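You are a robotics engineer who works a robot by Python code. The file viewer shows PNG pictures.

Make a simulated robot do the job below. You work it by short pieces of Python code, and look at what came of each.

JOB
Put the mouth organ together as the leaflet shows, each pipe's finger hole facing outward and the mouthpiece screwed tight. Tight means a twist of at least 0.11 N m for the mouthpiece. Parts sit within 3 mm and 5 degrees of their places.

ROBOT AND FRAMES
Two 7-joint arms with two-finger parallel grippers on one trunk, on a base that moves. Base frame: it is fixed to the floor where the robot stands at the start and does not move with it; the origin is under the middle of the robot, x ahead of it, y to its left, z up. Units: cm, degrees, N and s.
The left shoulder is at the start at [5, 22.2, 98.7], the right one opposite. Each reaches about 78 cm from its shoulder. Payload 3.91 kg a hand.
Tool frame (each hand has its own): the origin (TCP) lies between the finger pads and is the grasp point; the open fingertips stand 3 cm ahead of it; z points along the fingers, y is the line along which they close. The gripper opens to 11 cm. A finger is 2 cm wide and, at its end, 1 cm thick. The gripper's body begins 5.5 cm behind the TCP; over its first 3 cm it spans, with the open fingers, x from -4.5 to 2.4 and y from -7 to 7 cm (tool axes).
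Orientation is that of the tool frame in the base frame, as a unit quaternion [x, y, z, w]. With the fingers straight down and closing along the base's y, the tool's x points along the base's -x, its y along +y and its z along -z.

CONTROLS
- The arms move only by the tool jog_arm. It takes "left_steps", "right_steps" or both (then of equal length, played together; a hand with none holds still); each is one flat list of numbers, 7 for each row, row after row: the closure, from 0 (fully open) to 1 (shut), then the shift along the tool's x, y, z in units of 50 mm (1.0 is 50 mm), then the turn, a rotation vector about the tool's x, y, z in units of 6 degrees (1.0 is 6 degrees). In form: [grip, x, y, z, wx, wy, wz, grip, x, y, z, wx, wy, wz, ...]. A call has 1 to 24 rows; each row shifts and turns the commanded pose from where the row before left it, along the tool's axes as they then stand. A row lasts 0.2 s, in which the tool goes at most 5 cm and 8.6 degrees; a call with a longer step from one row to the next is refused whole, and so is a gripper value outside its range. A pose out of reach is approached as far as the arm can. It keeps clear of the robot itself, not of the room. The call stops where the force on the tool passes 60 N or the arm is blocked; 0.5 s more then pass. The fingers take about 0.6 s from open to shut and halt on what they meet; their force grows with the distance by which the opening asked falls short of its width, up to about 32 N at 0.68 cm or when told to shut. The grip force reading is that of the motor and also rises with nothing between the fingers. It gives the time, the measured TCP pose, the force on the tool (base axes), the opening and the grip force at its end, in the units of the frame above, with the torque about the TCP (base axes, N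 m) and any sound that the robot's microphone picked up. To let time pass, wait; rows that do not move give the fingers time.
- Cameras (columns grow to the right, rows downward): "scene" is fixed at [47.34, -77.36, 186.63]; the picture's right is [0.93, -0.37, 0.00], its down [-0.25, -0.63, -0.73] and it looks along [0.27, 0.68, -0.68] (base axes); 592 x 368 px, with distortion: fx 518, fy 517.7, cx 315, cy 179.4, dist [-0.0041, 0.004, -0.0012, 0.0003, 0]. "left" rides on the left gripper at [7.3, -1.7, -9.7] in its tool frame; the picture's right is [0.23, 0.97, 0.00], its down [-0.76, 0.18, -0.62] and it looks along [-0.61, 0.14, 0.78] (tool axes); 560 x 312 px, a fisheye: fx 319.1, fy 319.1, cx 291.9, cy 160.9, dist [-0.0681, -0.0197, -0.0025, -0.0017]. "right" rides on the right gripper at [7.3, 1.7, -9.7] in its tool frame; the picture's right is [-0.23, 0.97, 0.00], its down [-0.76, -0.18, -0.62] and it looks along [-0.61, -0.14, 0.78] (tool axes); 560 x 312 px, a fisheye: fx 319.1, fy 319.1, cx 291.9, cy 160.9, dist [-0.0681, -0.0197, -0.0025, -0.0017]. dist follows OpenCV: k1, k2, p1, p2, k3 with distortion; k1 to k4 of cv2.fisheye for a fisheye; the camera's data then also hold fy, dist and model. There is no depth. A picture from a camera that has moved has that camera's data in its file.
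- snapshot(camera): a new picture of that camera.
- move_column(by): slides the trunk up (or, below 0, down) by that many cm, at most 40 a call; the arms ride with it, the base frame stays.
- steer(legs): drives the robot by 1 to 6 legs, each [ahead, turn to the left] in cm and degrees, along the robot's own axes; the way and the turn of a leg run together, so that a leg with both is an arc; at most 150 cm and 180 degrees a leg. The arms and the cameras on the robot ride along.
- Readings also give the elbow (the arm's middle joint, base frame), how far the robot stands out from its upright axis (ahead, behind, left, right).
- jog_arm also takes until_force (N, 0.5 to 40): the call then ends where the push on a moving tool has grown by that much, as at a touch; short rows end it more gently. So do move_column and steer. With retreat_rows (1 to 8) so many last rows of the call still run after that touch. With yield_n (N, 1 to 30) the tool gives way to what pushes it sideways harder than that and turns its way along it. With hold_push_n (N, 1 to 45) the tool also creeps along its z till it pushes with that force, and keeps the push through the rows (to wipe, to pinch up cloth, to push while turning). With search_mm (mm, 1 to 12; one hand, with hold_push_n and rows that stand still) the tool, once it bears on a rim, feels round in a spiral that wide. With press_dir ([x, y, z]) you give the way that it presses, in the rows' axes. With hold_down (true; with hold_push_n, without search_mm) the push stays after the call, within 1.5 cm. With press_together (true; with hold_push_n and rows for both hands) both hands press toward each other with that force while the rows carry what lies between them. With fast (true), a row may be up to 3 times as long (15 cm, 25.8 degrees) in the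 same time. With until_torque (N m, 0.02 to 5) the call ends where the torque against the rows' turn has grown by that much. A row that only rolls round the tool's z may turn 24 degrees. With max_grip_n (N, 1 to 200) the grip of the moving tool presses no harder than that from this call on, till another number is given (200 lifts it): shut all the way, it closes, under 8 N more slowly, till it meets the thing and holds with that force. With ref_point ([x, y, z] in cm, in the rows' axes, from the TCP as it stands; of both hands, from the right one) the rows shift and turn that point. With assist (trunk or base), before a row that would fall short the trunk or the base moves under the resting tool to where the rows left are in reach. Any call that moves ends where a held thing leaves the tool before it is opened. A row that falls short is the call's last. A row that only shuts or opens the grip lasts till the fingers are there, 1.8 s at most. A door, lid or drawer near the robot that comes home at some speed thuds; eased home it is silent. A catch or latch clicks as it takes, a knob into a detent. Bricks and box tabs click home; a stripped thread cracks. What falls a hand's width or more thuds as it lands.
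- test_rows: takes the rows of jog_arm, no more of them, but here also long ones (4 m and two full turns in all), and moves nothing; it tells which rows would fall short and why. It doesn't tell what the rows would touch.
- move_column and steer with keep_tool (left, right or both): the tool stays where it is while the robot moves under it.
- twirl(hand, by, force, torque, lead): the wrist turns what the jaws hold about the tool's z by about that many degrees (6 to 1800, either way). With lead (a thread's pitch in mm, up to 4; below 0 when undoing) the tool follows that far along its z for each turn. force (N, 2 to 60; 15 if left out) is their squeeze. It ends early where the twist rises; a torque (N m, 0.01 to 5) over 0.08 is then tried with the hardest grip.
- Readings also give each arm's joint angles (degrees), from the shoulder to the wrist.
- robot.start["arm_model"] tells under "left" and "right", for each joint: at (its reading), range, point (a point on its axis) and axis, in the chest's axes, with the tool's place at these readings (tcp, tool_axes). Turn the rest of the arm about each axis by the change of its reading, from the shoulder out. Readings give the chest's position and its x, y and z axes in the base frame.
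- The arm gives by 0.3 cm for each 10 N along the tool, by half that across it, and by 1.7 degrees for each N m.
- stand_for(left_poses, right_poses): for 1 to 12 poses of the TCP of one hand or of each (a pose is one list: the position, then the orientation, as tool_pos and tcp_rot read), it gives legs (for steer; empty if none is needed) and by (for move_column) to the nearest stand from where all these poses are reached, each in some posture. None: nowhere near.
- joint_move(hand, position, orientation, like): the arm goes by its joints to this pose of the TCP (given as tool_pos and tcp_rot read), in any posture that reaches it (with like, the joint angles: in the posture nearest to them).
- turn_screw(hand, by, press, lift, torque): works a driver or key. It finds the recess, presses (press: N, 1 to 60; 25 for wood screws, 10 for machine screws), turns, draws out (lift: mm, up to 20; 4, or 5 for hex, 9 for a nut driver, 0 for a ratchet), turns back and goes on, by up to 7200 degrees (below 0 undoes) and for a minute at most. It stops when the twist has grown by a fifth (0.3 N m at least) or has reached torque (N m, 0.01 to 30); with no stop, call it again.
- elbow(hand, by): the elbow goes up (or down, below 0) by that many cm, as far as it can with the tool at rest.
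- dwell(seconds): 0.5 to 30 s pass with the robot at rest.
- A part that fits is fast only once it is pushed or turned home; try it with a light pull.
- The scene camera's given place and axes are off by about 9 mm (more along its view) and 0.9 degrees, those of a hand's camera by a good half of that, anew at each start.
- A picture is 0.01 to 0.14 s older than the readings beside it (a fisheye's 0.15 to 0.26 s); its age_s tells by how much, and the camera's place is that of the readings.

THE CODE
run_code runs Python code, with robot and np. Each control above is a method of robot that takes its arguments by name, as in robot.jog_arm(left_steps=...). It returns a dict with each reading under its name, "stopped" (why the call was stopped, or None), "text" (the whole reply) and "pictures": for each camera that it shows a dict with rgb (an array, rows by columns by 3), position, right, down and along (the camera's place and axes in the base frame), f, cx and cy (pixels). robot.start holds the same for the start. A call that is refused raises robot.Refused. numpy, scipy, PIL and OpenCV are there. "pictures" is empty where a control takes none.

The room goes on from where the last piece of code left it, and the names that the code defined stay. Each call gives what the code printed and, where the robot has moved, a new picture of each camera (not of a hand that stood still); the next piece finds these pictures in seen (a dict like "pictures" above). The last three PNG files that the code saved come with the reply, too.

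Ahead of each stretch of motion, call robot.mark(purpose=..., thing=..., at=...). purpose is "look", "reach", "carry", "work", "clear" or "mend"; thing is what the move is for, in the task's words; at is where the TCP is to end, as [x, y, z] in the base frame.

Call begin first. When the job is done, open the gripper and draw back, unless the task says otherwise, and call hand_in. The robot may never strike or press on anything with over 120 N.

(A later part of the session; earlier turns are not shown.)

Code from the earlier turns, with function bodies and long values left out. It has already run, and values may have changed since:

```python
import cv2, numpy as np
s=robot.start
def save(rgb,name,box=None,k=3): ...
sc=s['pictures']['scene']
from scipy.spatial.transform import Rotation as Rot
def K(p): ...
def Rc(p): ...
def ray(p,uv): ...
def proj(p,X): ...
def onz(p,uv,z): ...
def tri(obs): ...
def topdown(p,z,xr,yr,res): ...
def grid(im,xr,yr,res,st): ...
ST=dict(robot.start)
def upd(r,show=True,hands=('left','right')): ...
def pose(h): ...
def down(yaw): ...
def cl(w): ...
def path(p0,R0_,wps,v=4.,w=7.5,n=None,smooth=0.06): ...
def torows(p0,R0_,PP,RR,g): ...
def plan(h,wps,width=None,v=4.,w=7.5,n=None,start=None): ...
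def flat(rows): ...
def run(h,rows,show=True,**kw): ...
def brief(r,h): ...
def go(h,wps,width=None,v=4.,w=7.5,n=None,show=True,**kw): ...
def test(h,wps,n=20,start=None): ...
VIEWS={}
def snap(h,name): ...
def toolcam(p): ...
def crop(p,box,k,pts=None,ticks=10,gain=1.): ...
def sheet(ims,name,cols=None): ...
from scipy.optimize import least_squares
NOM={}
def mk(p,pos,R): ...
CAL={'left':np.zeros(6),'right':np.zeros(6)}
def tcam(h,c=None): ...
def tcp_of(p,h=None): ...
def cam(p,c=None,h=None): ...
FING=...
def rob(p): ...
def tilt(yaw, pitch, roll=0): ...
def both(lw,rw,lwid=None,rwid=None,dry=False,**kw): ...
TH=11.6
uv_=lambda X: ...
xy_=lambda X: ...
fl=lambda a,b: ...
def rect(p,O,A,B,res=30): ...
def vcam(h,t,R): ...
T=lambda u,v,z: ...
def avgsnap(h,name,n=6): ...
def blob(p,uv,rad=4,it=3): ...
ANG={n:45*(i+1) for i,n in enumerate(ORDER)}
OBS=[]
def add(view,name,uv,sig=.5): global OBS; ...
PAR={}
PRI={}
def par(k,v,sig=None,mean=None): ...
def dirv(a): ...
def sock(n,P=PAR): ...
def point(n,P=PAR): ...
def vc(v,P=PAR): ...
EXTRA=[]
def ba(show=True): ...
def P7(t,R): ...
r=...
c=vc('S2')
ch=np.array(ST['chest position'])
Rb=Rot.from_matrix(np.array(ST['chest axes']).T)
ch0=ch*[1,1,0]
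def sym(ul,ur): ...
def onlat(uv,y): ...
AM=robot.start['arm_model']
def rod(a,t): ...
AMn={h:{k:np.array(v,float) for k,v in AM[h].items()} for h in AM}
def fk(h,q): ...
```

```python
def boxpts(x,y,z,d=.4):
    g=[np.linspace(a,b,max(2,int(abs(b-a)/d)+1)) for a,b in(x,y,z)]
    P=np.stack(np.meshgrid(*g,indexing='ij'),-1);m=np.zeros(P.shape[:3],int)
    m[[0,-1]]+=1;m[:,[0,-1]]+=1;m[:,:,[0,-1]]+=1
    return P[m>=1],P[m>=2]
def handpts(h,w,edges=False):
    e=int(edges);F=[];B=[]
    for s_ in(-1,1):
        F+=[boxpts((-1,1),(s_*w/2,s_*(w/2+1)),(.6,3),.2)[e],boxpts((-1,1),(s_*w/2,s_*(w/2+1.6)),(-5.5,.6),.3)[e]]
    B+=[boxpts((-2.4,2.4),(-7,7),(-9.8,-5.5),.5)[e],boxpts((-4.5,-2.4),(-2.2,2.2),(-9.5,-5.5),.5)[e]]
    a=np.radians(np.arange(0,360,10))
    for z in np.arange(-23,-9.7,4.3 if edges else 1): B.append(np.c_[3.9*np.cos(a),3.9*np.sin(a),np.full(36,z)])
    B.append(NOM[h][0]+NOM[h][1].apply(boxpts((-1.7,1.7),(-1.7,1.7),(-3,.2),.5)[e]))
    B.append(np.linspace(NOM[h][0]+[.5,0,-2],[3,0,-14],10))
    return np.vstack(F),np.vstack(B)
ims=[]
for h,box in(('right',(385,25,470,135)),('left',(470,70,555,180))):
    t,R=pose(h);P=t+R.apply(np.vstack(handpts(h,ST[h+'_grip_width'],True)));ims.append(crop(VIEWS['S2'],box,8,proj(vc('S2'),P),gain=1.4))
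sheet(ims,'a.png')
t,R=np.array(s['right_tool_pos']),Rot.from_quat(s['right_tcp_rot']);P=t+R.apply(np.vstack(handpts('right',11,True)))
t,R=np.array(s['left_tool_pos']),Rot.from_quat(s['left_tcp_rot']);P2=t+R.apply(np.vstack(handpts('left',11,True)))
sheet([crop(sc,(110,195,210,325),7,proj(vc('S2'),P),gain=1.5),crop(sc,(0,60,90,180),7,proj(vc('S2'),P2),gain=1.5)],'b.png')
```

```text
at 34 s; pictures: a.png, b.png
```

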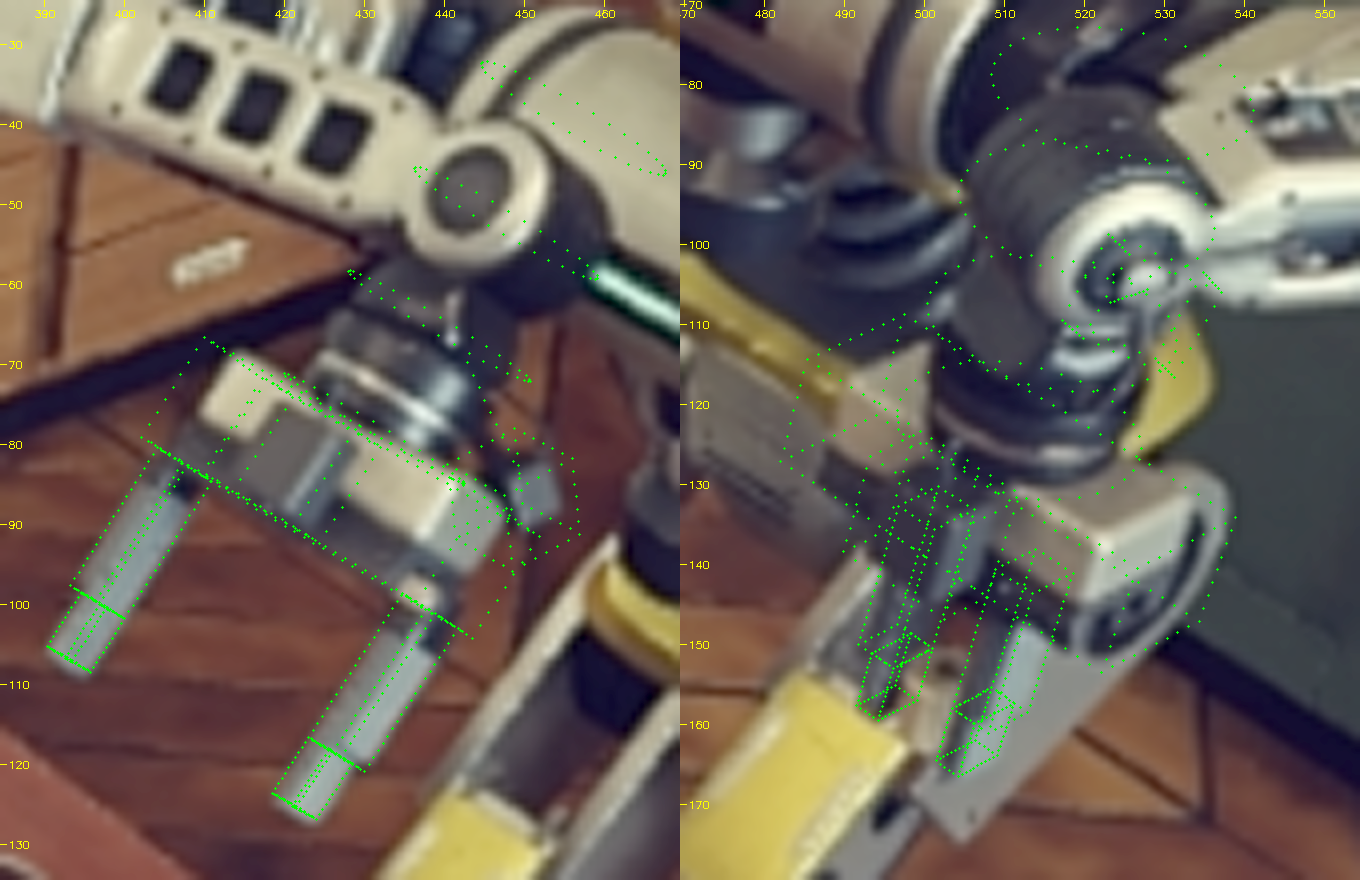

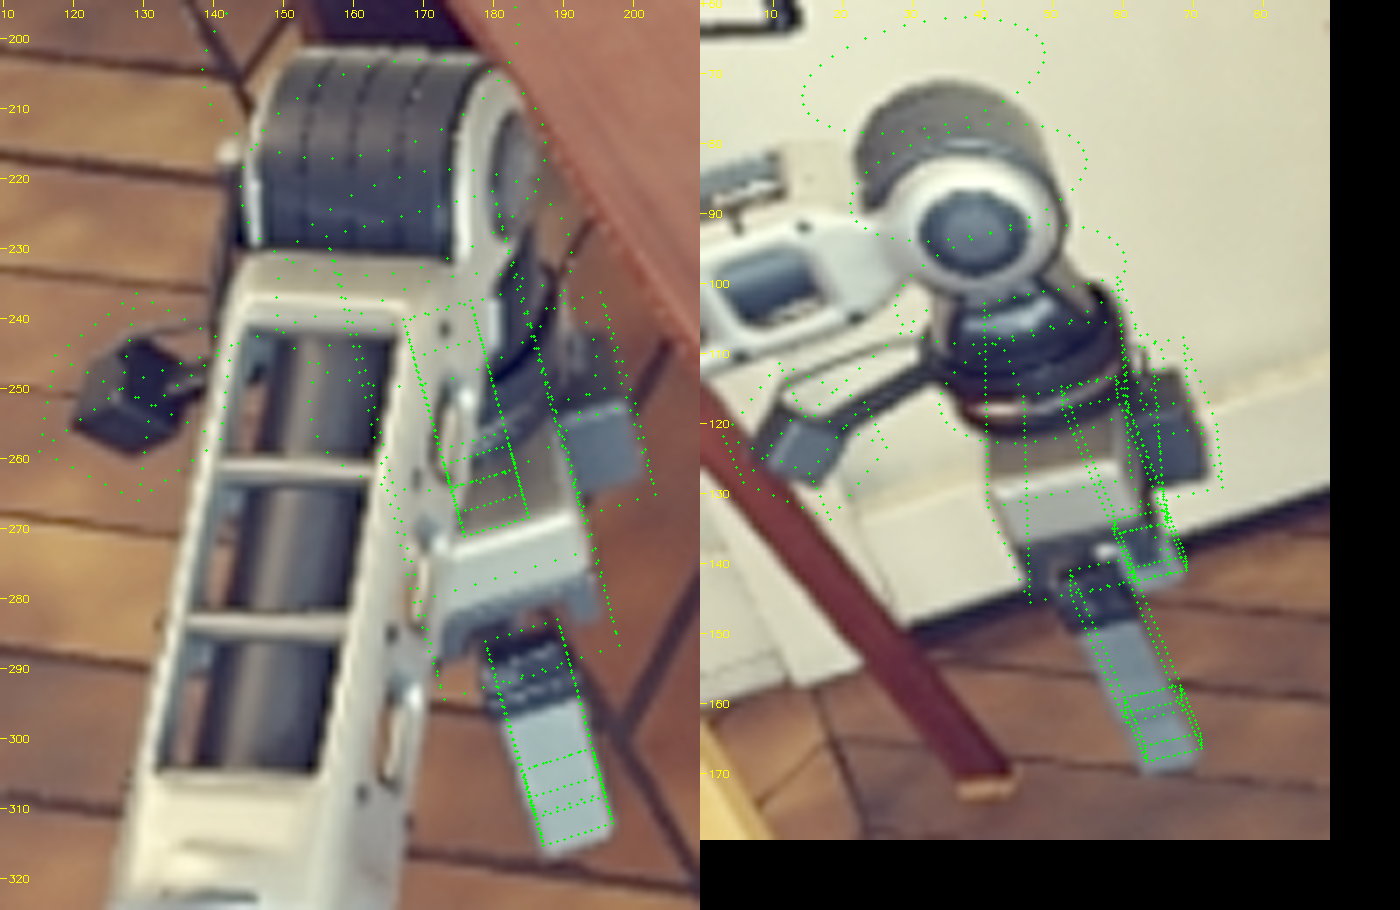

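```python
ZT=73.75;ZR=76.65
def ori(az,th): return tilt(az+180+TH,th)
SEQ=['black','blue','red','purple','green','pink','white']
def plen(n): return PAR[n][2]-ZR
def cyls(placed,skip=()):
    C=[]
    for n in SEQ:
        if n in skip: continue
        if n in placed: q=sock(n)[0];C.append((n,q[0],q[1],q[2]+plen(n),.7))
        else: C.append((n,*PAR[n][:3],.7))
    c=PAR['chest'];C.append(('chest',c[0],c[1],c[2],4.6));C.append(('stub',*PAR['stub'][:2],82.3,1.1))
    return C
def clear(P,C):
    best=(9,None)
    for n,u,v,z,r in C:
        a=np.hypot(P[:,0]-u,P[:,1]-v)-r;b=P[:,2]-z
        d=np.where((a>0)&(b>0),np.hypot(a,b),np.maximum(a,b)).min()
        if d<best[0]: best=(round(float(d),2),n)
    # leaflet wedge
    a=(P[:,0]-109.8)*.866+(P[:,2]-ZT)*.5;b=P[:,1]-18.8;c_=P[:,2]-100.5;e=90-P[:,0]
    D=np.stack([a,b,c_,e],1);d=np.where(D.max(1)>0,np.linalg.norm(np.maximum(D,0),axis=1),D.max(1)).min()
    if d<best[0]: best=(round(float(d),2),'leaflet')
    d=(P[P[:,0]<141][:,2]-ZT).min() if (P[:,0]<141).any() else 9
    if d<best[0]: best=(round(float(d),2),'table')
    return best
HP={}
def hclear(h,t,R,w,C):
    if (h,w) not in HP: HP[h,w]=handpts(h,w)
    return [clear(uv_(t+R.apply(P)),C) for P in HP[h,w]]
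def gpose(top,az,th,zg,dz,xo=0):
    R=ori(az,th);return xy_(np.array(top)-[0,0,dz])-R.apply([xo,0,zg]),R
def delta(n): return (sock(n)[1]-PAR[n][3]+180)%360-180
def evalg(n,az,th,zg,dz,xo=0):
    placed=SEQ[:SEQ.index(n)];C=cyls(placed,[n])
    a=gpose(PAR[n][:3],az,th,zg,dz,xo);b=gpose(sock(n)[0]+[0,0,plen(n)],az+delta(n),th,zg,dz,xo)
    return a,b,hclear('right',*a,3.,C),hclear('right',*b,1.3,C),hclear('right',*b,2.,C)[0]
for n,azs,ths in(('black',(0,30,60,90),(0,30)),('blue',(-15,0,15,30,45),(0,20)),('red',(0,20,40,180,200),(0,)),('purple',(-30,-15,0,15),(15,25,40)),('green',(-10,5,20,35),(0,-5)),('pink',(-15,0,15,30),(20,30,45)),('white',(135,150,170,190),(18,25))):
    print(n,delta(n))
    for az in azs:
        for th in ths: print('  ',az,th,evalg(n,az,th,2.3,1.0)[2:])
```

```text
black -85.75337418707863
   0 0 ([(5.31, 'blue'), (9, None)], [(9, None), (9, None)], (9, None))
   0 30 ([(5.32, 'blue'), (7.14, 'red')], [(9, None), (9, None)], (9, None))
   30 0 ([(4.82, 'blue'), (9, None)], [(9, None), (9, None)], (9, None))
   30 30 ([(4.77, 'blue'), (7.63, 'red')], [(9, None), (9, None)], (9, None))
   60 0 ([(4.38, 'blue'), (9, None)], [(9, None), (9, None)], (9, None))
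   60 30 ([(4.15, 'blue'), (7.33, 'red')], [(9, None), (9, None)], (9, None))
   90 0 ([(4.42, 'blue'), (9, None)], [(9, None), (9, None)], (9, None))
   90 30 ([(4.06, 'blue'), (9, None)], [(9, None), (9, None)], (9, None))
blue -84.28944624635801
   -15 0 ([(3.16, 'red'), (4.13, 'red')], [(0.14, 'black'), (0.99, 'black')], (0.14, 'black'))
   -15 20 ([(1.52, 'red'), (2.44, 'red')], [(-0.04, 'black'), (1.79, 'black')], (-0.03, 'black'))
   0 0 ([(3.59, 'red'), (4.26, 'red')], [(0.37, 'black'), (0.99, 'black')], (0.44, 'black'))
   0 20 ([(2.0, 'red'), (2.44, 'red')], [(0.19, 'black'), (1.87, 'black')], (0.27, 'black'))
   15 0 ([(3.45, 'red'), (4.23, 'red')], [(0.6, 'black'), (0.99, 'black')], (0.79, 'black'))
   15 20 ([(1.82, 'red'), (2.44, 'red')], [(0.44, 'black'), (1.91, 'black')], (0.66, 'black'))
   30 0 ([(3.01, 'red'), (4.06, 'red')], [(0.4, 'black'), (0.99, 'black')], (0.5, 'black'))
   30 20 ([(1.38, 'red'), (2.44, 'red')], [(0.22, 'black'), (1.88, 'black')], (0.34, 'black'))
   45 0 ([(2.29, 'red'), (3.83, 'red')], [(0.19, 'black'), (0.99, 'black')], (0.19, 'black'))
   45 20 ([(0.72, 'red'), (2.45, 'red')], [(0.02, 'black'), (1.8, 'black')], (0.01, 'black'))
red -134.5364058868861
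   0 0 ([(8.11, 'purple'), (9, None)], [(0.31, 'black'), (4.06, 'black')], (0.32, 'black'))
   20 0 ([(8.16, 'purple'), (9, None)], [(0.6, 'black'), (4.06, 'black')], (0.79, 'black'))
   40 0 ([(8.12, 'purple'), (9, None)], [(0.34, 'black'), (4.06, 'black')], (0.39, 'black'))
   180 0 ([(8.11, 'purple'), (9, None)], [(0.31, 'black'), (4.06, 'black')], (0.32, 'black'))
   200 0 ([(8.16, 'purple'), (9, None)], [(0.6, 'black'), (4.06, 'black')], (0.79, 'black'))
purple -16.837115616843448
   -30 15 ([(2.82, 'white'), (8.51, 'leaflet')], [(0.12, 'blue'), (0.95, 'black')], (0.13, 'blue'))
   -30 25 ([(2.9, 'white'), (8.9, 'leaflet')], [(0.07, 'blue'), (1.9, 'blue')], (0.08, 'blue'))
   -30 40 ([(3.1, 'white'), (9, None)], [(0.05, 'blue'), (3.34, 'blue')], (0.07, 'blue'))
   -15 15 ([(3.31, 'white'), (9, None)], [(0.33, 'blue'), (0.85, 'black')], (0.49, 'blue'))
   -15 25 ([(3.37, 'white'), (9, None)], [(0.28, 'blue'), (1.97, 'blue')], (0.44, 'blue'))
   -15 40 ([(3.54, 'white'), (9, None)], [(0.27, 'blue'), (3.47, 'blue')], (0.43, 'blue'))
   0 15 ([(3.69, 'white'), (9, None)], [(0.38, 'blue'), (0.49, 'black')], (0.56, 'blue'))
   0 25 ([(3.74, 'white'), (9, None)], [(0.33, 'blue'), (1.97, 'blue')], (0.51, 'blue'))
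   0 40 ([(3.89, 'white'), (9, None)], [(0.32, 'blue'), (3.49, 'blue')], (0.5, 'blue'))
   15 15 ([(3.52, 'white'), (9, None)], [(0.17, 'blue'), (0.08, 'black')], (0.19, 'blue'))
   15 25 ([(3.57, 'white'), (9, None)], [(0.12, 'blue'), (1.47, 'black')], (0.14, 'blue'))
   15 40 ([(3.73, 'white'), (9, None)], [(0.1, 'blue'), (3.37, 'blue')], (0.12, 'blue'))
green -163.4783027545747
   -10 0 ([(7.31, 'leaflet'), (3.83, 'leaflet')], [(0.38, 'red'), (0.04, 'black')], (0.46, 'red'))
   -10 -5 ([(7.34, 'leaflet'), (4.03, 'leaflet')], [(0.32, 'red'), (0.72, 'black')], (0.4, 'red'))
   5 0 ([(7.36, 'leaflet'), (4.01, 'leaflet')], [(0.61, 'red'), (0.56, 'black')], (0.81, 'red'))
   5 -5 ([(7.33, 'leaflet'), (3.94, 'leaflet')], [(0.56, 'red'), (0.8, 'red')], (0.77, 'red'))
   20 0 ([(7.28, 'leaflet'), (3.76, 'leaflet')], [(0.39, 'red'), (0.62, 'red')], (0.48, 'red'))
   20 -5 ([(7.11, 'leaflet'), (3.44, 'leaflet')], [(0.34, 'red'), (0.78, 'red')], (0.43, 'red'))
   35 0 ([(7.42, 'leaflet'), (4.0, 'leaflet')], [(0.18, 'red'), (0.62, 'red')], (0.18, 'red'))
   35 -5 ([(7.13, 'leaflet'), (3.55, 'leaflet')], [(0.12, 'red'), (0.75, 'red')], (0.12, 'red'))
pink 16.517194420756823
   -15 20 ([(1.38, 'white'), (2.45, 'white')], [(0.15, 'purple'), (1.54, 'green')], (0.17, 'purple'))
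   -15 30 ([(0.47, 'white'), (1.6, 'white')], [(0.11, 'purple'), (2.33, 'purple')], (0.14, 'purple'))
   -15 45 ([(-0.65, 'white'), (1.12, 'white')], [(0.12, 'purple'), (3.99, 'purple')], (0.15, 'purple'))
   0 20 ([(1.91, 'white'), (2.45, 'white')], [(0.36, 'purple'), (0.23, 'green')], (0.55, 'purple'))
   0 30 ([(1.11, 'white'), (1.54, 'white')], [(0.33, 'purple'), (1.63, 'green')], (0.52, 'purple'))
   0 45 ([(0.52, 'white'), (0.97, 'white')], [(0.34, 'purple'), (3.41, 'green')], (0.53, 'purple'))
   15 20 ([(1.57, 'white'), (2.45, 'white')], [(0.29, 'purple'), (-0.56, 'green')], (0.44, 'purple'))
   15 30 ([(0.65, 'white'), (1.56, 'white')], [(0.25, 'purple'), (0.27, 'green')], (0.41, 'purple'))
   15 45 ([(-0.21, 'white'), (1.04, 'white')], [(0.27, 'purple'), (2.26, 'green')], (0.42, 'purple'))
   30 20 ([(1.11, 'white'), (2.45, 'white')], [(0.08, 'purple'), (-0.45, 'red')], (0.09, 'purple'))
   30 30 ([(0.2, 'white'), (1.73, 'white')], [(0.04, 'purple'), (-0.45, 'green')], (0.05, 'purple'))
   30 45 ([(-0.58, 'white'), (1.32, 'white')], [(0.06, 'purple'), (0.98, 'green')], (0.07, 'purple'))
white 166.05118377894604
   135 18 ([(8.59, 'leaflet'), (6.33, 'leaflet')], [(-0.11, 'green'), (-0.52, 'blue')], (-0.12, 'green'))
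   135 25 ([(8.57, 'leaflet'), (7.03, 'leaflet')], [(-0.15, 'green'), (-0.66, 'blue')], (-0.16, 'green'))
   150 18 ([(8.29, 'leaflet'), (5.23, 'leaflet')], [(0.15, 'green'), (-0.4, 'blue')], (0.17, 'green'))
   150 25 ([(8.41, 'leaflet'), (5.69, 'leaflet')], [(0.12, 'green'), (0.57, 'blue')], (0.14, 'green'))
   170 18 ([(8.08, 'leaflet'), (4.7, 'leaflet')], [(0.46, 'green'), (1.08, 'red')], (0.68, 'green'))
   170 25 ([(8.11, 'leaflet'), (4.71, 'leaflet')], [(0.43, 'green'), (2.04, 'green')], (0.65, 'green'))
   190 18 ([(7.6, 'leaflet'), (3.39, 'leaflet')], [(0.17, 'green'), (1.42, 'red')], (0.22, 'green'))
   190 25 ([(7.4, 'leaflet'), (3.03, 'leaflet')], [(0.14, 'green'), (2.0, 'green')], (0.19, 'green'))
at 34 s; pictures: none, as the robot has not moved
```

```python
def ik(h,t,R,q0,it=80,k=.25):
    m=AMn[h];lo,hi=m['range'].T;q=np.array(q0,float);mid=(lo+hi)/2;hw=(hi-lo)/2
    for i in range(it):
        p,Q,pts,ax=fk(h,q);e=np.r_[(t-p)/20,Rot.from_matrix(R@Q.T).as_rotvec()]
        J=np.vstack([np.cross(ax,p-pts).T/20,ax.T]);Ji=J.T@np.linalg.inv(J@J.T+1e-3*np.eye(6))
        z=-((q-mid)/hw)**5*k*(i<it-8)
        d=Ji@e+(np.eye(7)-Ji@J)@z;d*=min(1,.3/np.abs(d).max());q=np.clip(q+np.degrees(d),lo,hi)
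    return q,np.linalg.norm(e),np.minimum(q-lo,hi-q).min()
GRASP=dict(black=(45,15),blue=(15,8),red=(20,0),purple=(-7,25),green=(7,-3),pink=(3,32),white=(-188,20))
POS={n:evalg(n,*GRASP[n],2.3,1.)[:2] for n in SEQ}
def chk(u,v,hd,z,poses,h='right',q0=None):
    Rb=Rot.from_euler('z',hd+TH,degrees=True);c0=T(u,v,z);out=[]
    for t,R in poses:
        best=None
        for j7 in(-100,0,100):
            q=list(q0 or ST[h+'_joint angles']);q[6]=j7
            r=ik(h,Rb.inv().apply(t-c0),(Rb.inv()*R).as_matrix(),q,45)
            if r[1]<.01: best=r;break
        out.append(best)
    return out
allp=[p for n in SEQ for p in POS[n]]
for st in((155,16,195,118),(156,16,205,118),(158,16,215,118),(155,16,205,112),(153,16,190,118),(156,20,205,118)):
    print(st,[None if r is None else int(r[2]) for r in chk(*st,allp)])
for n,r in zip(np.repeat(SEQ,2),chk(156,17,205,118,allp)): print(n,None if r is None else r[0].round())
```

```text
(155, 16, 195, 118) [1, 25, 23, 24, 21, 31, 20, 12, 16, 27, 28, 17, 23, 20]
(156, 16, 205, 118) [0, 24, 23, 28, 18, 29, 14, 22, 20, 20, 26, 16, 24, 21]
(158, 16, 215, 118) [2, 21, 20, 26, 17, 23, 11, 27, 20, 14, 27, 10, 24, 15]
(155, 16, 205, 112) [None, 19, 21, 25, 9, 26, 10, 23, 20, 22, 29, 13, 19, 20]
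(153, 16, 190, 118) [0, 19, 24, 18, 23, 32, 20, 6, 17, 29, 28, 11, 24, 14]
(156, 20, 205, 118) [None, 23, 29, 27, 19, 30, 16, 16, 23, 28, 26, 20, 25, 24]
black None
black [ 124.   12. -104.  103.  -66.   91.  -30.]
blue [  89.   75.  -87.   98.  -94.   85. -147.]
blue [ 113.   12. -103.  101.  -70.   87.   -2.]
red [  95.   77.  -88.  103.  -87.   97. -149.]
red [114.  26. -98. 112. -69.  85.  43.]
purple [  76.   76.  -90.  129. -127.   81.  -90.]
purple [ 110.   -2. -110.  107.  -87.   87.  -27.]
green [  90.   48.  -94.   60.  -86.   89. -150.]
green [ 106.   26. -100.  121.  -82.   81.   95.]
pink [  68.   68.  -91.  107. -137.   61. -103.]
pink [ 100.    1. -117.  125. -122.   84.  -44.]
white [ 81.  56. -95.  73. -76.  90.  49.]
white [ 106.    6. -111.  120.  -93.   84.  -21.]
at 34 s; pictures: none, as the robot has not moved
```

```python
robot.mark(purpose='reach',thing='black pipe',at=list(pose('right')[0]+[0,0,19]))
r=upd(robot.move_column(by=19,keep_tool='left'))
p=snap('scene','Stmp');sheet([crop(p,(400,0,560,205),6,gain=1.5)],'a.png')
```

```text
time: 37.3
left_tool_pos: [137.54, 6.64, 94.96]
left_tcp_rot: [0.995, 0.1, 0.003, 0.001]
left_ft_force: [0.5, -0.1, 0.6]
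left_ft_torque: [0.0, 0.0, -0.02]
left_grip_width: 2.66
left_grip_force: 18.9
left_joint angles: [-29.1, 112.3, 9.9, 118.8, 98.3, -63.1, 34.0]
left_elbow: [162.0, -1.31, 126.84]
right_tool_pos: [123.07, 32.34, 117.01]
right_tcp_rot: [0.931, 0.126, -0.339, 0.046]
right_ft_force: [-0.1, 0.9, -0.1]
right_ft_torque: [0.0, 0.02, 0.05]
right_grip_width: 10.99
right_grip_force: 0.1
right_joint angles: [111.7, 0.9, -84.4, 95.0, -107.9, 94.2, -90.7]
right_elbow: [127.61, 63.52, 129.19]
trunk travel left (down, up): [-41.9, 6.3]
robot x, y, heading: [163.42, 50.31, -168.1]
stands out: [46.8, 29.3, 56.8, 29.3]
chest position: [163.96, 49.82, 117.77]
chest axes: [[-0.9789, -0.2046, 0.0], [0.2046, -0.9789, 0.0], [0.0, 0.0, 1.0]]
at 37 s; pictures: scene, right, a.png
```

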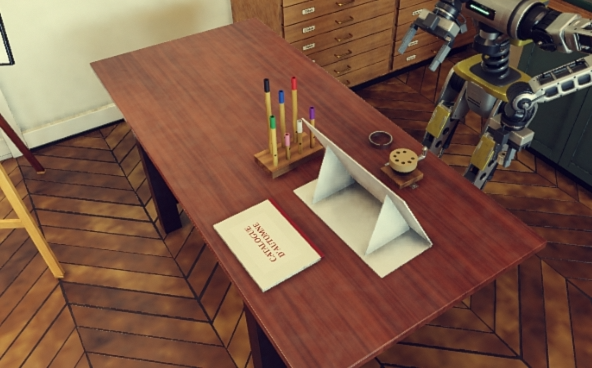

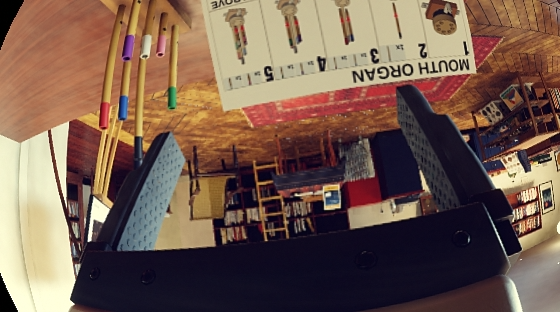

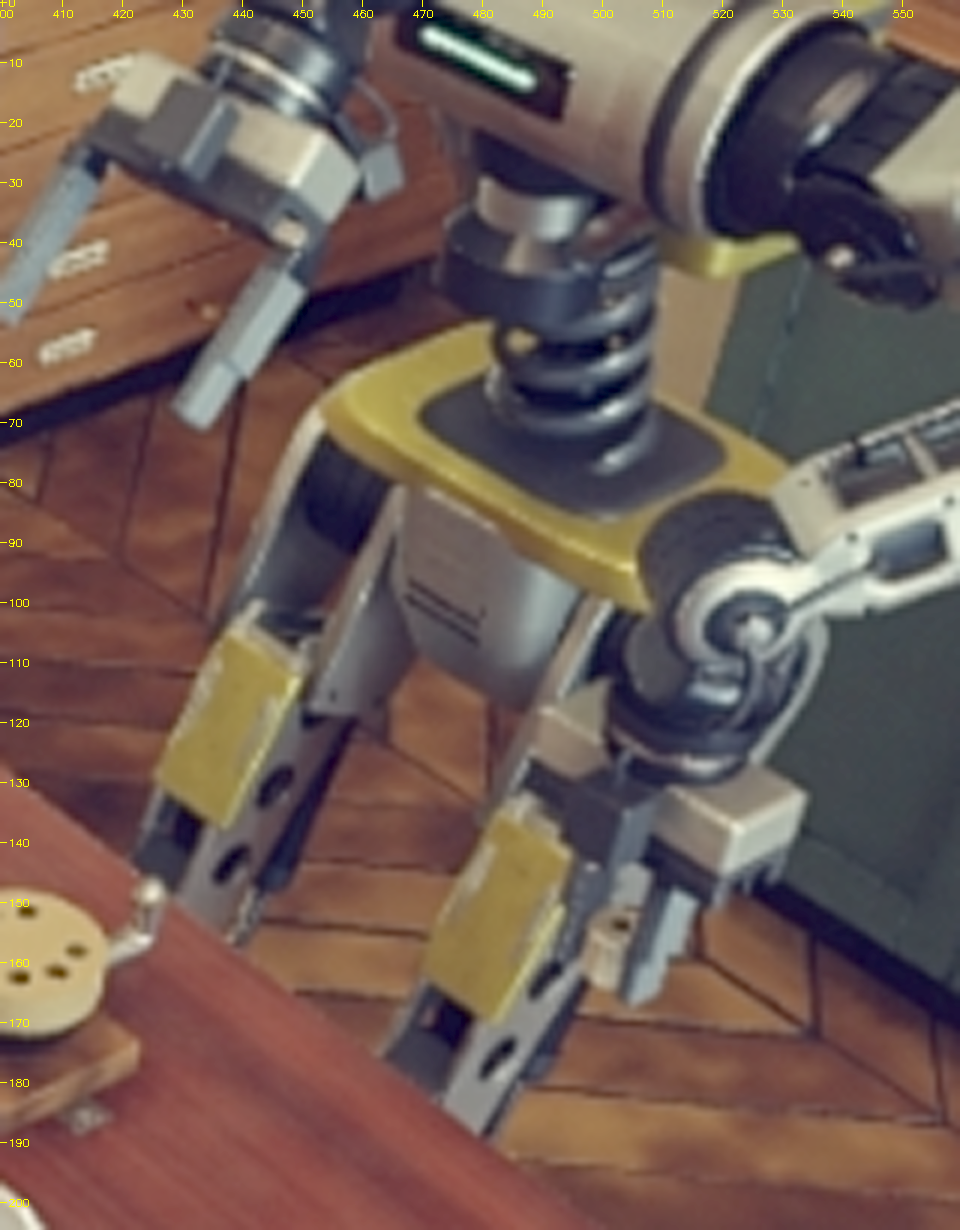

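```python
c=vc('S2')
for n,(a,b) in dict(up_out=((495,143),(437.5,104.5)),lo_out=((483,170.5),(426,128.5)),knee=((477,184),(422,143))).items(): print(n,sym(a,b))
avgsnap('right','R6')
pts=np.array([point(k+'_'+n) for n in SEQ for k in 'tbf'])
sheet([crop(VIEWS['R6'],(90,0,200,170),7,proj(vc('R6'),xy_(pts)),gain=1.3)],'a.png')
MASKL=np.zeros((312,560),'u1')
cv2.fillPoly(MASKL,[np.array([(35,6),(552,6),(552,225),(392,212),(372,130),(345,90),(315,72),(232,72),(208,108),(188,180),(80,160),(15,170),(15,60)])],1)
def vis(q,P):
    uv=proj(q,P).round().astype(int)
    return all(0<=u<560 and 0<=v<312 and MASKL[v,u] for u,v in uv)
WP=xy_(np.array([sock(n)[0]+[0,0,z] for n in SEQ for z in(-.5,8.5)]))
from scipy.spatial import cKDTree
F,B=handpts('right',2.);RH=np.vstack([POS[n][1][0]+POS[n][1][1].apply(np.vstack([F[::5],B])) for n in SEQ]);tree=cKDTree(RH)
FL=np.vstack(handpts('left',2.7))[::4];CC=cyls(SEQ)
res=[];cc=PAR['chest'][:3]
for az in(-120,-110,-100,-90,-80):
  for d in(14,16,18,20):
    for zc in(89,92,95,98):
      for off in(25,35,45):
        for pit in(10,20,30,40):
          for ro in(-20,0,20):
            R=tilt(az+180+off+TH,pit,ro);t=xy_(cc*[1,1,0]+d*dirv(az)+[0,0,zc])-R.apply(NOM['left'][0])
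            if not vis(vcam('left',t,R),WP): continue
            P=t+R.apply(FL);a=tree.query(P)[0].min();b=clear(uv_(P),CC)
            if a>3 and b[0]>3.5: res.append((round(np.hypot(d,zc-83),1),az,d,zc,off,pit,ro,round(a,1),b,uv_(t).round(1).tolist()))
for r in sorted(res)[:40]: print(r)
```

```text
up_out (array([ 5.26, 14.74, 71.46]), array([ 0.04, -0.06, -0.04,  0.06]))
lo_out (array([ 8.73, 15.43, 60.64]), array([ 0.19, -0.27, -0.21,  0.29]))
knee (array([ 9.76, 15.16, 54.  ]), array([-0.07,  0.09,  0.08, -0.1 ]))
noise 2.189962160566727
(np.float64(21.9), -120, 20, 92, 25, 40, 0, np.float64(4.3), (5.28, 'blue'), [113.2, -0.6, 89.2])
(np.float64(21.9), -110, 20, 92, 25, 40, 0, np.float64(4.0), (5.22, 'purple'), [114.3, -2.4, 89.2])
(np.float64(21.9), -100, 20, 92, 25, 40, 0, np.float64(3.8), (5.08, 'purple'), [115.6, -3.9, 89.2])
(np.float64(21.9), -90, 20, 92, 25, 40, 0, np.float64(3.8), (5.07, 'purple'), [117.3, -5.2, 89.2])
(np.float64(21.9), -80, 20, 92, 25, 40, 0, np.float64(3.8), (5.18, 'purple'), [119.1, -6.2, 89.2])
(np.float64(23.3), -120, 20, 95, 35, 30, 0, np.float64(4.3), (5.01, 'blue'), [111.2, -1.6, 90.2])
(np.float64(23.3), -120, 20, 95, 35, 40, 20, np.float64(4.0), (5.15, 'blue'), [113.7, -0.6, 92.3])
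(np.float64(23.3), -110, 20, 95, 35, 30, 0, np.float64(4.0), (5.12, 'blue'), [112.4, -3.7, 90.2])
(np.float64(23.3), -110, 20, 95, 35, 40, 20, np.float64(3.6), (5.05, 'blue'), [114.8, -2.3, 92.3])
(np.float64(23.3), -100, 20, 95, 35, 30, 0, np.float64(3.9), (5.27, 'purple'), [114.1, -5.5, 90.2])
(np.float64(23.3), -100, 20, 95, 35, 40, 20, np.float64(3.0), (4.99, 'blue'), [116.1, -3.7, 92.3])
(np.float64(23.3), -90, 20, 95, 35, 30, 0, np.float64(3.7), (5.08, 'purple'), [116.0, -7.1, 90.2])
(np.float64(23.3), -80, 20, 95, 35, 30, 0, np.float64(3.1), (5.0, 'purple'), [118.2, -8.2, 90.2])
(np.float64(25.0), -120, 20, 98, 45, 20, 0, np.float64(4.5), (5.06, 'leaflet'), [109.5, -3.2, 91.4])
(np.float64(25.0), -120, 20, 98, 45, 30, 20, np.float64(3.5), (4.79, 'blue'), [111.8, -1.4, 93.3])
(np.float64(25.0), -110, 20, 98, 45, 20, 0, np.float64(4.8), (6.03, 'blue'), [111.1, -5.5, 91.4])
(np.float64(25.0), -100, 20, 98, 45, 20, 0, np.float64(3.1), (6.12, 'blue'), [113.1, -7.6, 91.4])
at 37 s; pictures: a.png
```

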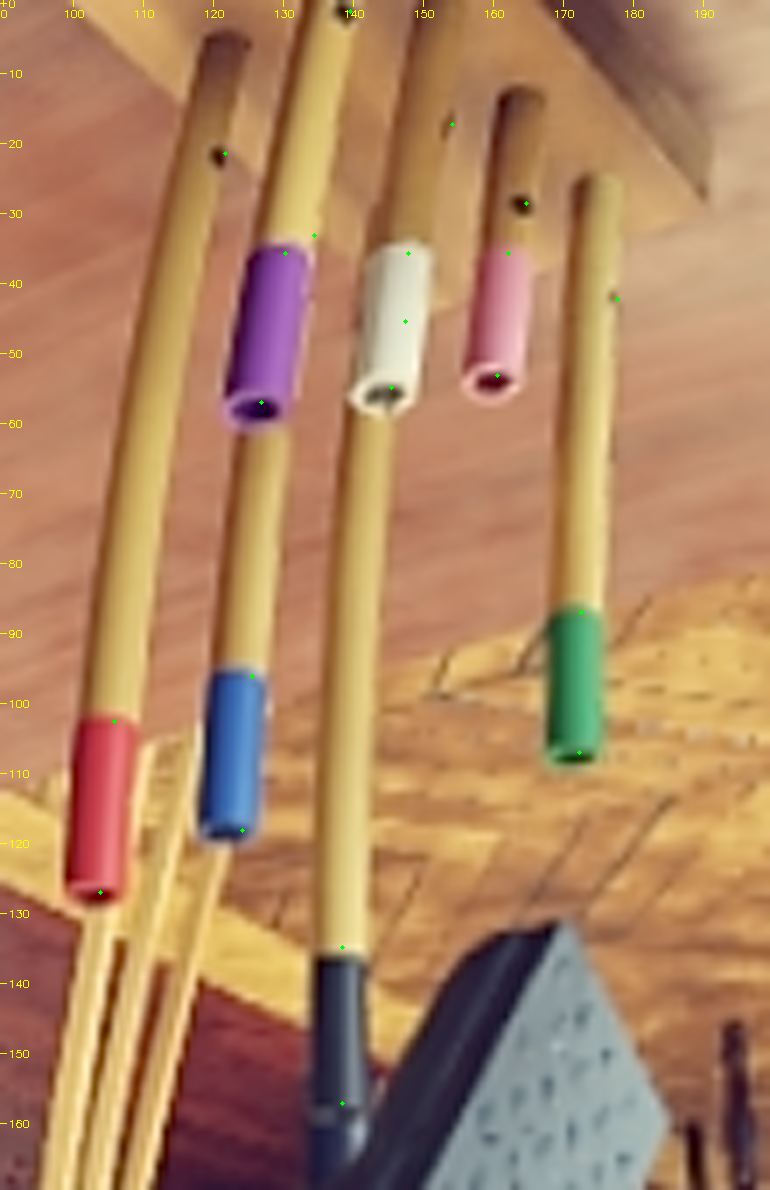

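```python
for n,uv in dict(t_purple=(125.8,58),t_white=(144.2,55.8),t_pink=(159.7,54),t_green=(171.3,107.6),t_blue=(122,118.3),t_red=(103,127.2),f_red=(120.7,22),f_pink=(164,28.7),f_purple=(138.6,1.5),f_white=(153.3,17.5),f_green=(177,42),b_black=(138.3,136.3)).items(): add('R6',n,uv,.4)
robot.mark(purpose='reach',thing='black pipe',at=list(T(118,-7,117)))
r=upd(robot.steer(legs=[[9,0],[5,19.5]]))
print(uv_(ST['chest position']),ST['robot x, y, heading'][2]-TH)
```

```text
time: 41.3
left_tool_pos: [131.14, 5.57, 94.97]
left_tcp_rot: [0.995, 0.1, 0.003, 0.001]
left_ft_force: [-0.2, 0.1, 0.1]
left_ft_torque: [0.02, -0.02, 0.0]
left_grip_width: 2.66
left_grip_force: 18.8
left_joint angles: [-28.9, 112.3, 9.9, 118.8, 98.4, -63.2, 34.0]
left_elbow: [155.82, -2.72, 126.96]
right_tool_pos: [116.54, 31.05, 117.06]
right_tcp_rot: [0.932, 0.126, -0.338, 0.045]
right_ft_force: [0.4, -0.3, -0.9]
right_ft_torque: [0.0, 0.0, 0.01]
right_grip_width: 10.99
right_grip_force: 0.0
right_joint angles: [111.7, 0.9, -84.4, 94.9, -107.9, 94.2, -90.8]
right_elbow: [121.46, 62.09, 128.97]
trunk travel left (down, up): [-41.9, 6.4]
robot x, y, heading: [157.4, 48.18, -168.1]
stands out: [46.8, 29.3, 56.8, 29.3]
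chest position: [157.6, 48.62, 117.75]
chest axes: [[-0.9789, -0.2046, 0.0], [0.2046, -0.9789, 0.0], [0.0, 0.0, 1.0]]
stops so far: 1
stopped in leg 1: the robot was blocked (the scanner: something stands in the base's way); the commanded pose is now the measured one
[164.16  15.94 117.75] -179.7
at 41 s; pictures: scene, right, left
```

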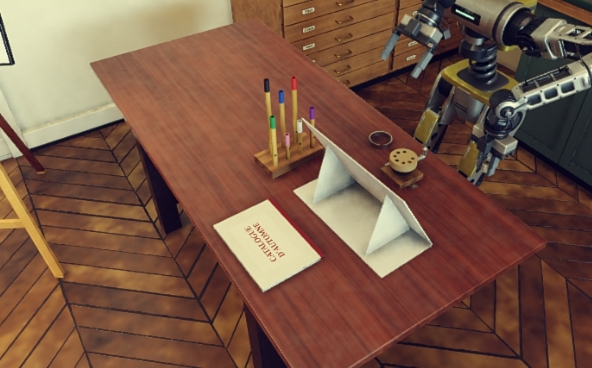

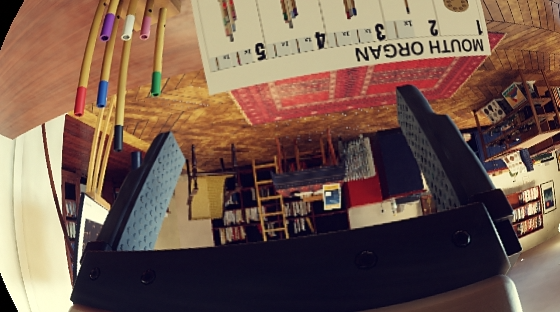

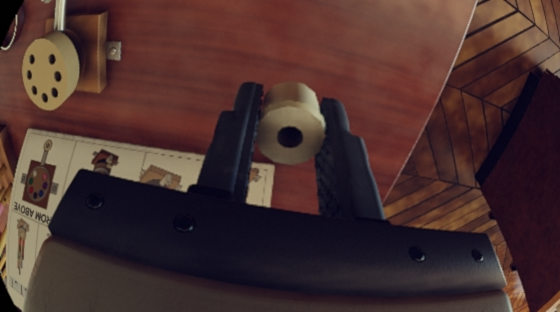

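```python
avgsnap('right','R7');snap('left','L8')
GRASP['black']=(0,12)
POS={n:evalg(n,*GRASP[n],2.3,1.)[:2] for n in SEQ};allp=[p for n in SEQ for p in POS[n]]
for st in((164.2,16,215,118),(164.2,16,220,118),(164.2,16,225,118),(164.2,16,230,118),(164.2,16,240,118)):
    o=chk(*st,allp);print(st,[None if r is None else int(r[2]) for r in o],None if o[8] is None else o[8][0].round())
r=robot.stand_for(right_poses=[P7(*p) for p in allp[:2]+allp[4:]]);print(r['text'])
for n,r in zip(np.repeat(SEQ,2),chk(164.2,16,223,118,allp)): print(n,None if r is None else r[0].round())
for t,y,pit in(([115.6,-3.9,89.2],105,40),([117.3,-5.2,89.2],115,40),([119.1,-6.2,89.2],125,40),([116,-7.1,90.2],125,30),([118.2,-8.2,90.2],135,30)):
    print(chk(164.2,16,223,118,[(xy_(t),tilt(y+TH,pit))],'left'))
```

```text
noise 7.38747750682035
(164.2, 16, 215, 118) [21, 17, 12, 24, 10, 24, 25, 25, 1, 23, 35, 14, 21, 20] [  88.   47.  -91.   28.  -88.   91. -170.]
(164.2, 16, 220, 118) [21, 16, 11, 22, 10, 22, 22, 24, 5, 18, 34, 10, 21, 16] [  88.   59.  -91.   40.  -88.   90. -166.]
(164.2, 16, 225, 118) [21, 14, 11, 21, 8, 19, 19, 22, 7, 14, 34, 6, 22, 12] [  87.   69.  -89.   47.  -89.   90. -164.]
(164.2, 16, 230, 118) [20, 11, 9, 18, 6, 16, 18, 19, 8, 10, 34, 2, 24, 7] [  83.   78.  -86.   52.  -89.   90. -163.]
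(164.2, 16, 240, 118) [16, 3, 4, 12, 1, 10, 16, 10, 7, 2, 31, None, 32, None] [  70.   95.  -78.   58.  -83.   87. -165.]
legs: [[0.0, -90.0], [7.5, 0.0], [0.0, 150.0]]
by: -10.0
black [  91.   87.  -78.   75.  -99.   92. -150.]
black [ 122.   43. -109.  105.  -66.  100.    6.]
blue [  75.   95.  -74.   86.  -91.   83. -160.]
blue [ 111.   44. -105.  110.  -76.   93.   -4.]
red [  70.   99.  -65.   93.  -87.   95. -162.]
red [112.  57. -98. 118. -74.  94.  38.]
purple [  61.  103.  -80.  123. -121.   65.  -98.]
purple [ 109.   30. -114.  118.  -94.   92.  -28.]
green [  87.   65.  -90.   44.  -88.   90. -165.]
green [101.  60. -96. 128. -86.  89.  87.]
pink [  57.   90.  -85.  100. -129.   46. -109.]
pink [  93.   38. -116.  136. -133.   90.  -52.]
white [ 75.  74. -89.  60. -75.  93.  36.]
white [ 102.   41. -112.  130. -102.   91.  -26.]
[None]
[None]
[None]
[None]
[None]
at 41 s; pictures: scene
```

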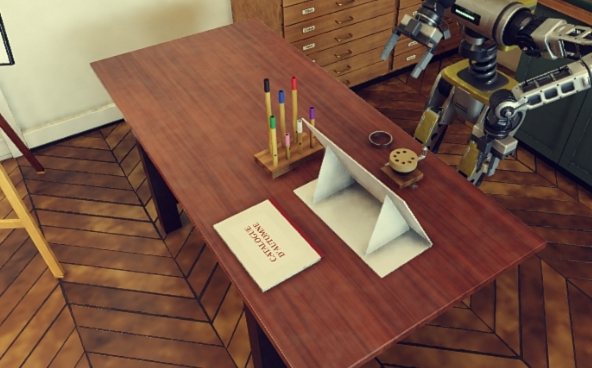

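```python
F,B=handpts('right',2.);RH=np.vstack([POS[n][1][0]+POS[n][1][1].apply(np.vstack([F[::5],B])) for n in SEQ]);tree=cKDTree(RH)
res=[]
for az in(-100,-90,-80,-70,-60):
  for d in(18,20,22,24):
    for zc in(90,93,96):
      for off in(25,35,45,52):
        for pit in(20,30,40,50):
          for ro in(-20,0,20,40):
            R=tilt(az+180+off+TH,pit,ro);t=xy_(cc*[1,1,0]+d*dirv(az)+[0,0,zc])-R.apply(NOM['left'][0])
            if not vis(vcam('left',t,R),WP): continue
            P=t+R.apply(FL);a=tree.query(P)[0].min();b=clear(uv_(P),CC)
            if a>3 and b[0]>3.5:
                Rb=Rot.from_euler('z',220+TH,degrees=True)
                r=ik('left',Rb.inv().apply(t-T(164.2,16,117.8)),(Rb.inv()*R).as_matrix(),[70,10,80,70,60,-70,60],50)
                if r[1]<.01: res.append((float(round(np.hypot(d,zc-83),1)),az,d,zc,off,pit,ro,float(round(a,1)),b,uv_(t).round(1).tolist(),r[0].round().tolist()))
for r in sorted(res,key=lambda r:(r[1],r[0]))[:70]: print(r)
```

```text
(25.0, -80, 24, 90, 25, 50, 0, 7.0, (8.55, 'purple'), [119.6, -9.9, 89.3], [49.0, 3.0, -46.0, 61.0, 78.0, -71.0, -62.0])
(26.0, -80, 24, 93, 35, 40, 0, 4.8, (9, None), [118.4, -11.7, 90.2], [54.0, 3.0, -50.0, 63.0, 68.0, -71.0, -45.0])
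(24.2, -70, 22, 93, 25, 30, -20, 4.4, (7.81, 'purple'), [121.2, -11.5, 87.7], [54.0, 5.0, -56.0, 68.0, 63.0, -75.0, -18.0])
(24.2, -70, 22, 93, 25, 40, 0, 3.2, (6.97, 'purple'), [121.8, -8.8, 90.2], [49.0, 8.0, -52.0, 78.0, 65.0, -71.0, -36.0])
(25.0, -70, 24, 90, 25, 40, -20, 7.1, (9, None), [121.3, -12.9, 86.6], [46.0, 6.0, -46.0, 68.0, 65.0, -71.0, -28.0])
(25.0, -70, 24, 90, 25, 50, 0, 5.7, (8.41, 'purple'), [122.2, -10.4, 89.3], [41.0, 9.0, -43.0, 78.0, 69.0, -68.0, -47.0])
(26.0, -70, 24, 93, 25, 30, -20, 5.4, (9, None), [121.9, -13.4, 87.7], [53.0, 7.0, -54.0, 69.0, 63.0, -76.0, -20.0])
(26.0, -70, 24, 93, 25, 40, 0, 4.7, (8.68, 'purple'), [122.5, -10.6, 90.2], [48.0, 9.0, -50.0, 79.0, 66.0, -73.0, -38.0])
(26.0, -70, 24, 93, 35, 40, 0, 5.3, (9, None), [121.4, -12.4, 90.2], [47.0, 9.0, -48.0, 79.0, 59.0, -71.0, -30.0])
(24.2, -60, 22, 93, 25, 30, -20, 4.8, (7.9, 'purple'), [124.0, -11.7, 87.7], [48.0, 11.0, -54.0, 82.0, 55.0, -76.0, -3.0])
(25.0, -60, 24, 90, 25, 40, -20, 6.8, (9, None), [124.4, -13.0, 86.6], [38.0, 11.0, -44.0, 84.0, 55.0, -71.0, -14.0])
(25.0, -60, 24, 90, 25, 50, 0, 4.6, (8.38, 'purple'), [124.9, -10.5, 89.3], [33.0, 12.0, -41.0, 92.0, 58.0, -66.0, -34.0])
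(26.0, -60, 24, 93, 25, 30, -20, 5.8, (9, None), [125.0, -13.5, 87.7], [47.0, 13.0, -52.0, 83.0, 56.0, -77.0, -5.0])
(26.0, -60, 24, 93, 25, 40, 0, 3.6, (8.67, 'purple'), [125.1, -10.6, 90.2], [41.0, 13.0, -48.0, 92.0, 56.0, -73.0, -24.0])
(26.0, -60, 24, 93, 35, 40, 0, 4.4, (9, None), [124.4, -12.6, 90.2], [40.0, 13.0, -46.0, 92.0, 49.0, -72.0, -16.0])
at 41 s; pictures: none, as the robot has not moved
```

```python
robot.mark(purpose='reach',thing='black pipe',at=list(pose('right')[0]))
r=upd(robot.steer(legs=[[0,40]],keep_tool='both'))
print(uv_(ST['chest position']),ST['robot x, y, heading'][2]-TH)
```

```text
time: 45.2
left_tool_pos: [131.21, 5.53, 94.92]
left_tcp_rot: [0.995, 0.099, 0.002, 0.0]
left_ft_force: [-0.3, 0.0, -0.6]
left_ft_torque: [-0.03, -0.02, -0.01]
left_grip_width: 2.66
left_grip_force: 18.5
left_joint angles: [-59.3, 146.4, 38.7, 99.1, 114.3, -56.4, 24.3]
left_elbow: [155.46, 1.92, 129.56]
right_tool_pos: [116.59, 31.09, 116.92]
right_tcp_rot: [0.932, 0.127, -0.336, 0.046]
right_ft_force: [-0.7, 0.7, 0.5]
right_ft_torque: [-0.02, -0.02, 0.01]
right_grip_width: 10.99
right_grip_force: 0.0
right_joint angles: [112.9, 24.9, -85.7, 113.3, -104.2, 104.8, -78.7]
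right_elbow: [114.05, 59.26, 128.71]
trunk travel left (down, up): [-41.9, 6.4]
robot x, y, heading: [157.64, 48.4, -146.4]
stands out: [50.9, 29.3, 45.0, 38.5]
chest position: [157.59, 48.62, 117.75]
chest axes: [[-0.8351, -0.55, -0.0001], [0.55, -0.8351, 0.0], [-0.0001, 0.0, 1.0]]
stops so far: 1
cut short: leg 1
[164.15  15.94 117.75] -158.0
at 45 s; pictures: scene
```

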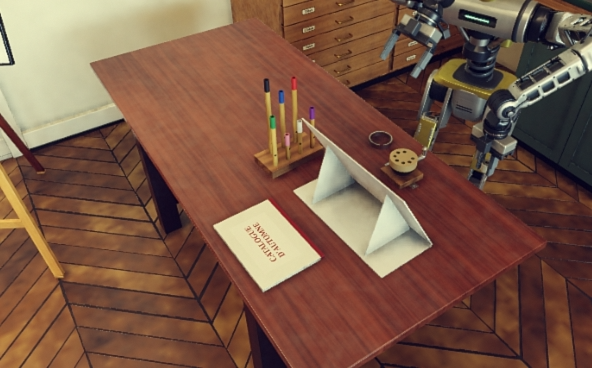

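```python
r=upd(robot.steer(legs=[[0,19]],keep_tool='right'))
def stand():
    a=np.array(ST['chest axes'])[0];c=uv_(ST['chest position']);return (c[0],c[1],(np.degrees(np.arctan2(a[1],a[0]))-TH)%360,c[2])
print(stand())
def toch(t,R):
    Rb=Rot.from_matrix(np.array(ST['chest axes']).T);return Rb.inv().apply(t-np.array(ST['chest position'])),(Rb.inv()*R).as_matrix()
def fkw(h,q):
    Rb=Rot.from_matrix(np.array(ST['chest axes']).T);t,R,pts,ax=fk(h,q);c0=np.array(ST['chest position']);return c0+Rb.apply(t),Rb*Rot.from_matrix(R),c0+Rb.apply(pts)
LW=(T(121.2,-10.3,89.5),tilt(131+TH,48))
print(vis(vcam('left',*LW),WP),proj(vcam('left',*LW),WP).round().tolist())
for tgt in(LW,(T(127,-16,93),LW[1])):
    q1=ik('left',*toch(*tgt),[45,6,-45,70,73,-70,-54]);print(q1)
    q0=np.array(ST['left_joint angles'])
    for a in np.linspace(0,1,9):
        t,R,pts=fkw('left',q0+a*(q1[0]-q0));print(uv_(t),uv_(pts[3]),hclear('left',t,R,2.7,cyls([])))
test('left',[LW])
```

```text
time: 49.9
left_tool_pos: [140.12, 1.11, 95.05]
left_tcp_rot: [0.98, 0.198, 0.0, 0.0]
left_ft_force: [0.1, -0.2, 0.0]
left_ft_torque: [0.03, -0.01, 0.0]
left_grip_width: 2.66
left_grip_force: 18.6
left_joint angles: [-59.2, 146.3, 38.6, 99.3, 114.2, -56.2, 24.6]
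left_elbow: [164.58, 2.41, 129.65]
right_tool_pos: [116.6, 31.14, 116.94]
right_tcp_rot: [0.933, 0.126, -0.335, 0.046]
right_ft_force: [-0.1, 0.6, -0.9]
right_ft_torque: [0.01, 0.03, 0.02]
right_grip_width: 10.99
right_grip_force: 0.0
right_joint angles: [114.0, 38.1, -85.3, 122.7, -101.2, 110.8, -73.0]
right_elbow: [110.62, 56.97, 127.56]
trunk travel left (down, up): [-41.9, 6.4]
robot x, y, heading: [157.33, 48.66, -135.4]
stands out: [50.8, 29.3, 45.1, 45.0]
chest position: [157.59, 48.62, 117.75]
chest axes: [[-0.7107, -0.7035, 0.0], [0.7035, -0.7107, 0.0], [0.0, 0.0, 1.0]]
stops so far: 2
stopped in leg 1: the robot was blocked (the scanner: something stands in the base's way); the commanded pose is now the measured one
(np.float64(164.14767211047746), np.float64(15.939079042127538), np.float64(213.10829723644082), np.float64(117.75))
True [[171.0, 38.0], [143.0, 145.0], [174.0, 29.0], [143.0, 144.0], [153.0, 40.0], [126.0, 142.0], [158.0, 17.0], [122.0, 138.0], [131.0, 36.0], [103.0, 137.0], [132.0, 11.0], [94.0, 132.0], [116.0, 27.0], [85.0, 132.0]]
(array([ 47.78,  21.23, -54.21,  81.19,  80.11, -60.67, -44.16]), np.float64(9.980743810611316e-16), np.float64(44.22629213938242))
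[137.42 -26.91  95.1 ] [161.56 -30.75 129.44] [(9, None), (9, None)]
[143.45 -39.67  99.48] [171.   -32.37 130.46] [(9, None), (9, None)]
[151.4  -47.12 100.04] [179.46 -32.53 127.74] [(9, None), (9, None)]
[157.   -49.45  96.09] [185.18 -31.91 121.81] [(9, None), (9, None)]
[157.1  -47.51  89.54] [186.88 -31.05 114.06] [(9, None), (9, None)]
[151.04 -42.12  83.71] [184.17 -30.21 106.4 ] [(9, None), (9, None)]
[140.73 -33.79  81.47] [177.61 -29.24 100.69] [(4.06, 'table'), (9, None)]
[129.66 -22.95  83.81] [168.58 -27.71  98.26] [(6.72, 'table'), (9, None)]
[121.2 -10.3  89.5] [158.92 -25.05  99.57] [(9, None), (9, None)]
(array([ 45.96,  34.73, -48.92,  92.59,  87.35, -65.4 , -44.96]), np.float64(2.5540640686163965e-16), np.float64(49.60202261013194))
[137.42 -26.91  95.1 ] [161.56 -30.75 129.44] [(9, None), (9, None)]
[143.01 -38.03  99.46] [170.23 -32.13 130.86] [(9, None), (9, None)]
[149.95 -44.59 100.79] [178.22 -32.34 129.02] [(9, None), (9, None)]
[155.04 -46.91  98.49] [184.08 -31.94 124.25] [(9, None), (9, None)]
[155.87 -45.72  93.9 ] [186.69 -31.42 117.6 ] [(9, None), (9, None)]
[151.74 -41.68  89.45] [185.53 -31.05 110.56] [(9, None), (9, None)]
[143.85 -35.18  87.38] [180.81 -30.77 104.7 ] [(9, None), (9, None)]
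[134.71 -26.48  88.77] [173.41 -30.26 101.31] [(9, None), (9, None)]
[127. -16.  93.] [164.66 -29.01 101.09] [(9, None), (9, None)]
left hand would fall short: row 8, 9, 10, 11, 12, 13, 14, 15, 16, 17, 18, 19, 20 (row 8: joint 1, 2 at its end (1 is at the shoulder); short by 1.3 cm and 4.0 degrees; another posture of the arm reaches the last pose; with assist the robot looks for a place from which the rows are in reach)
at 50 s; pictures: scene, left
```

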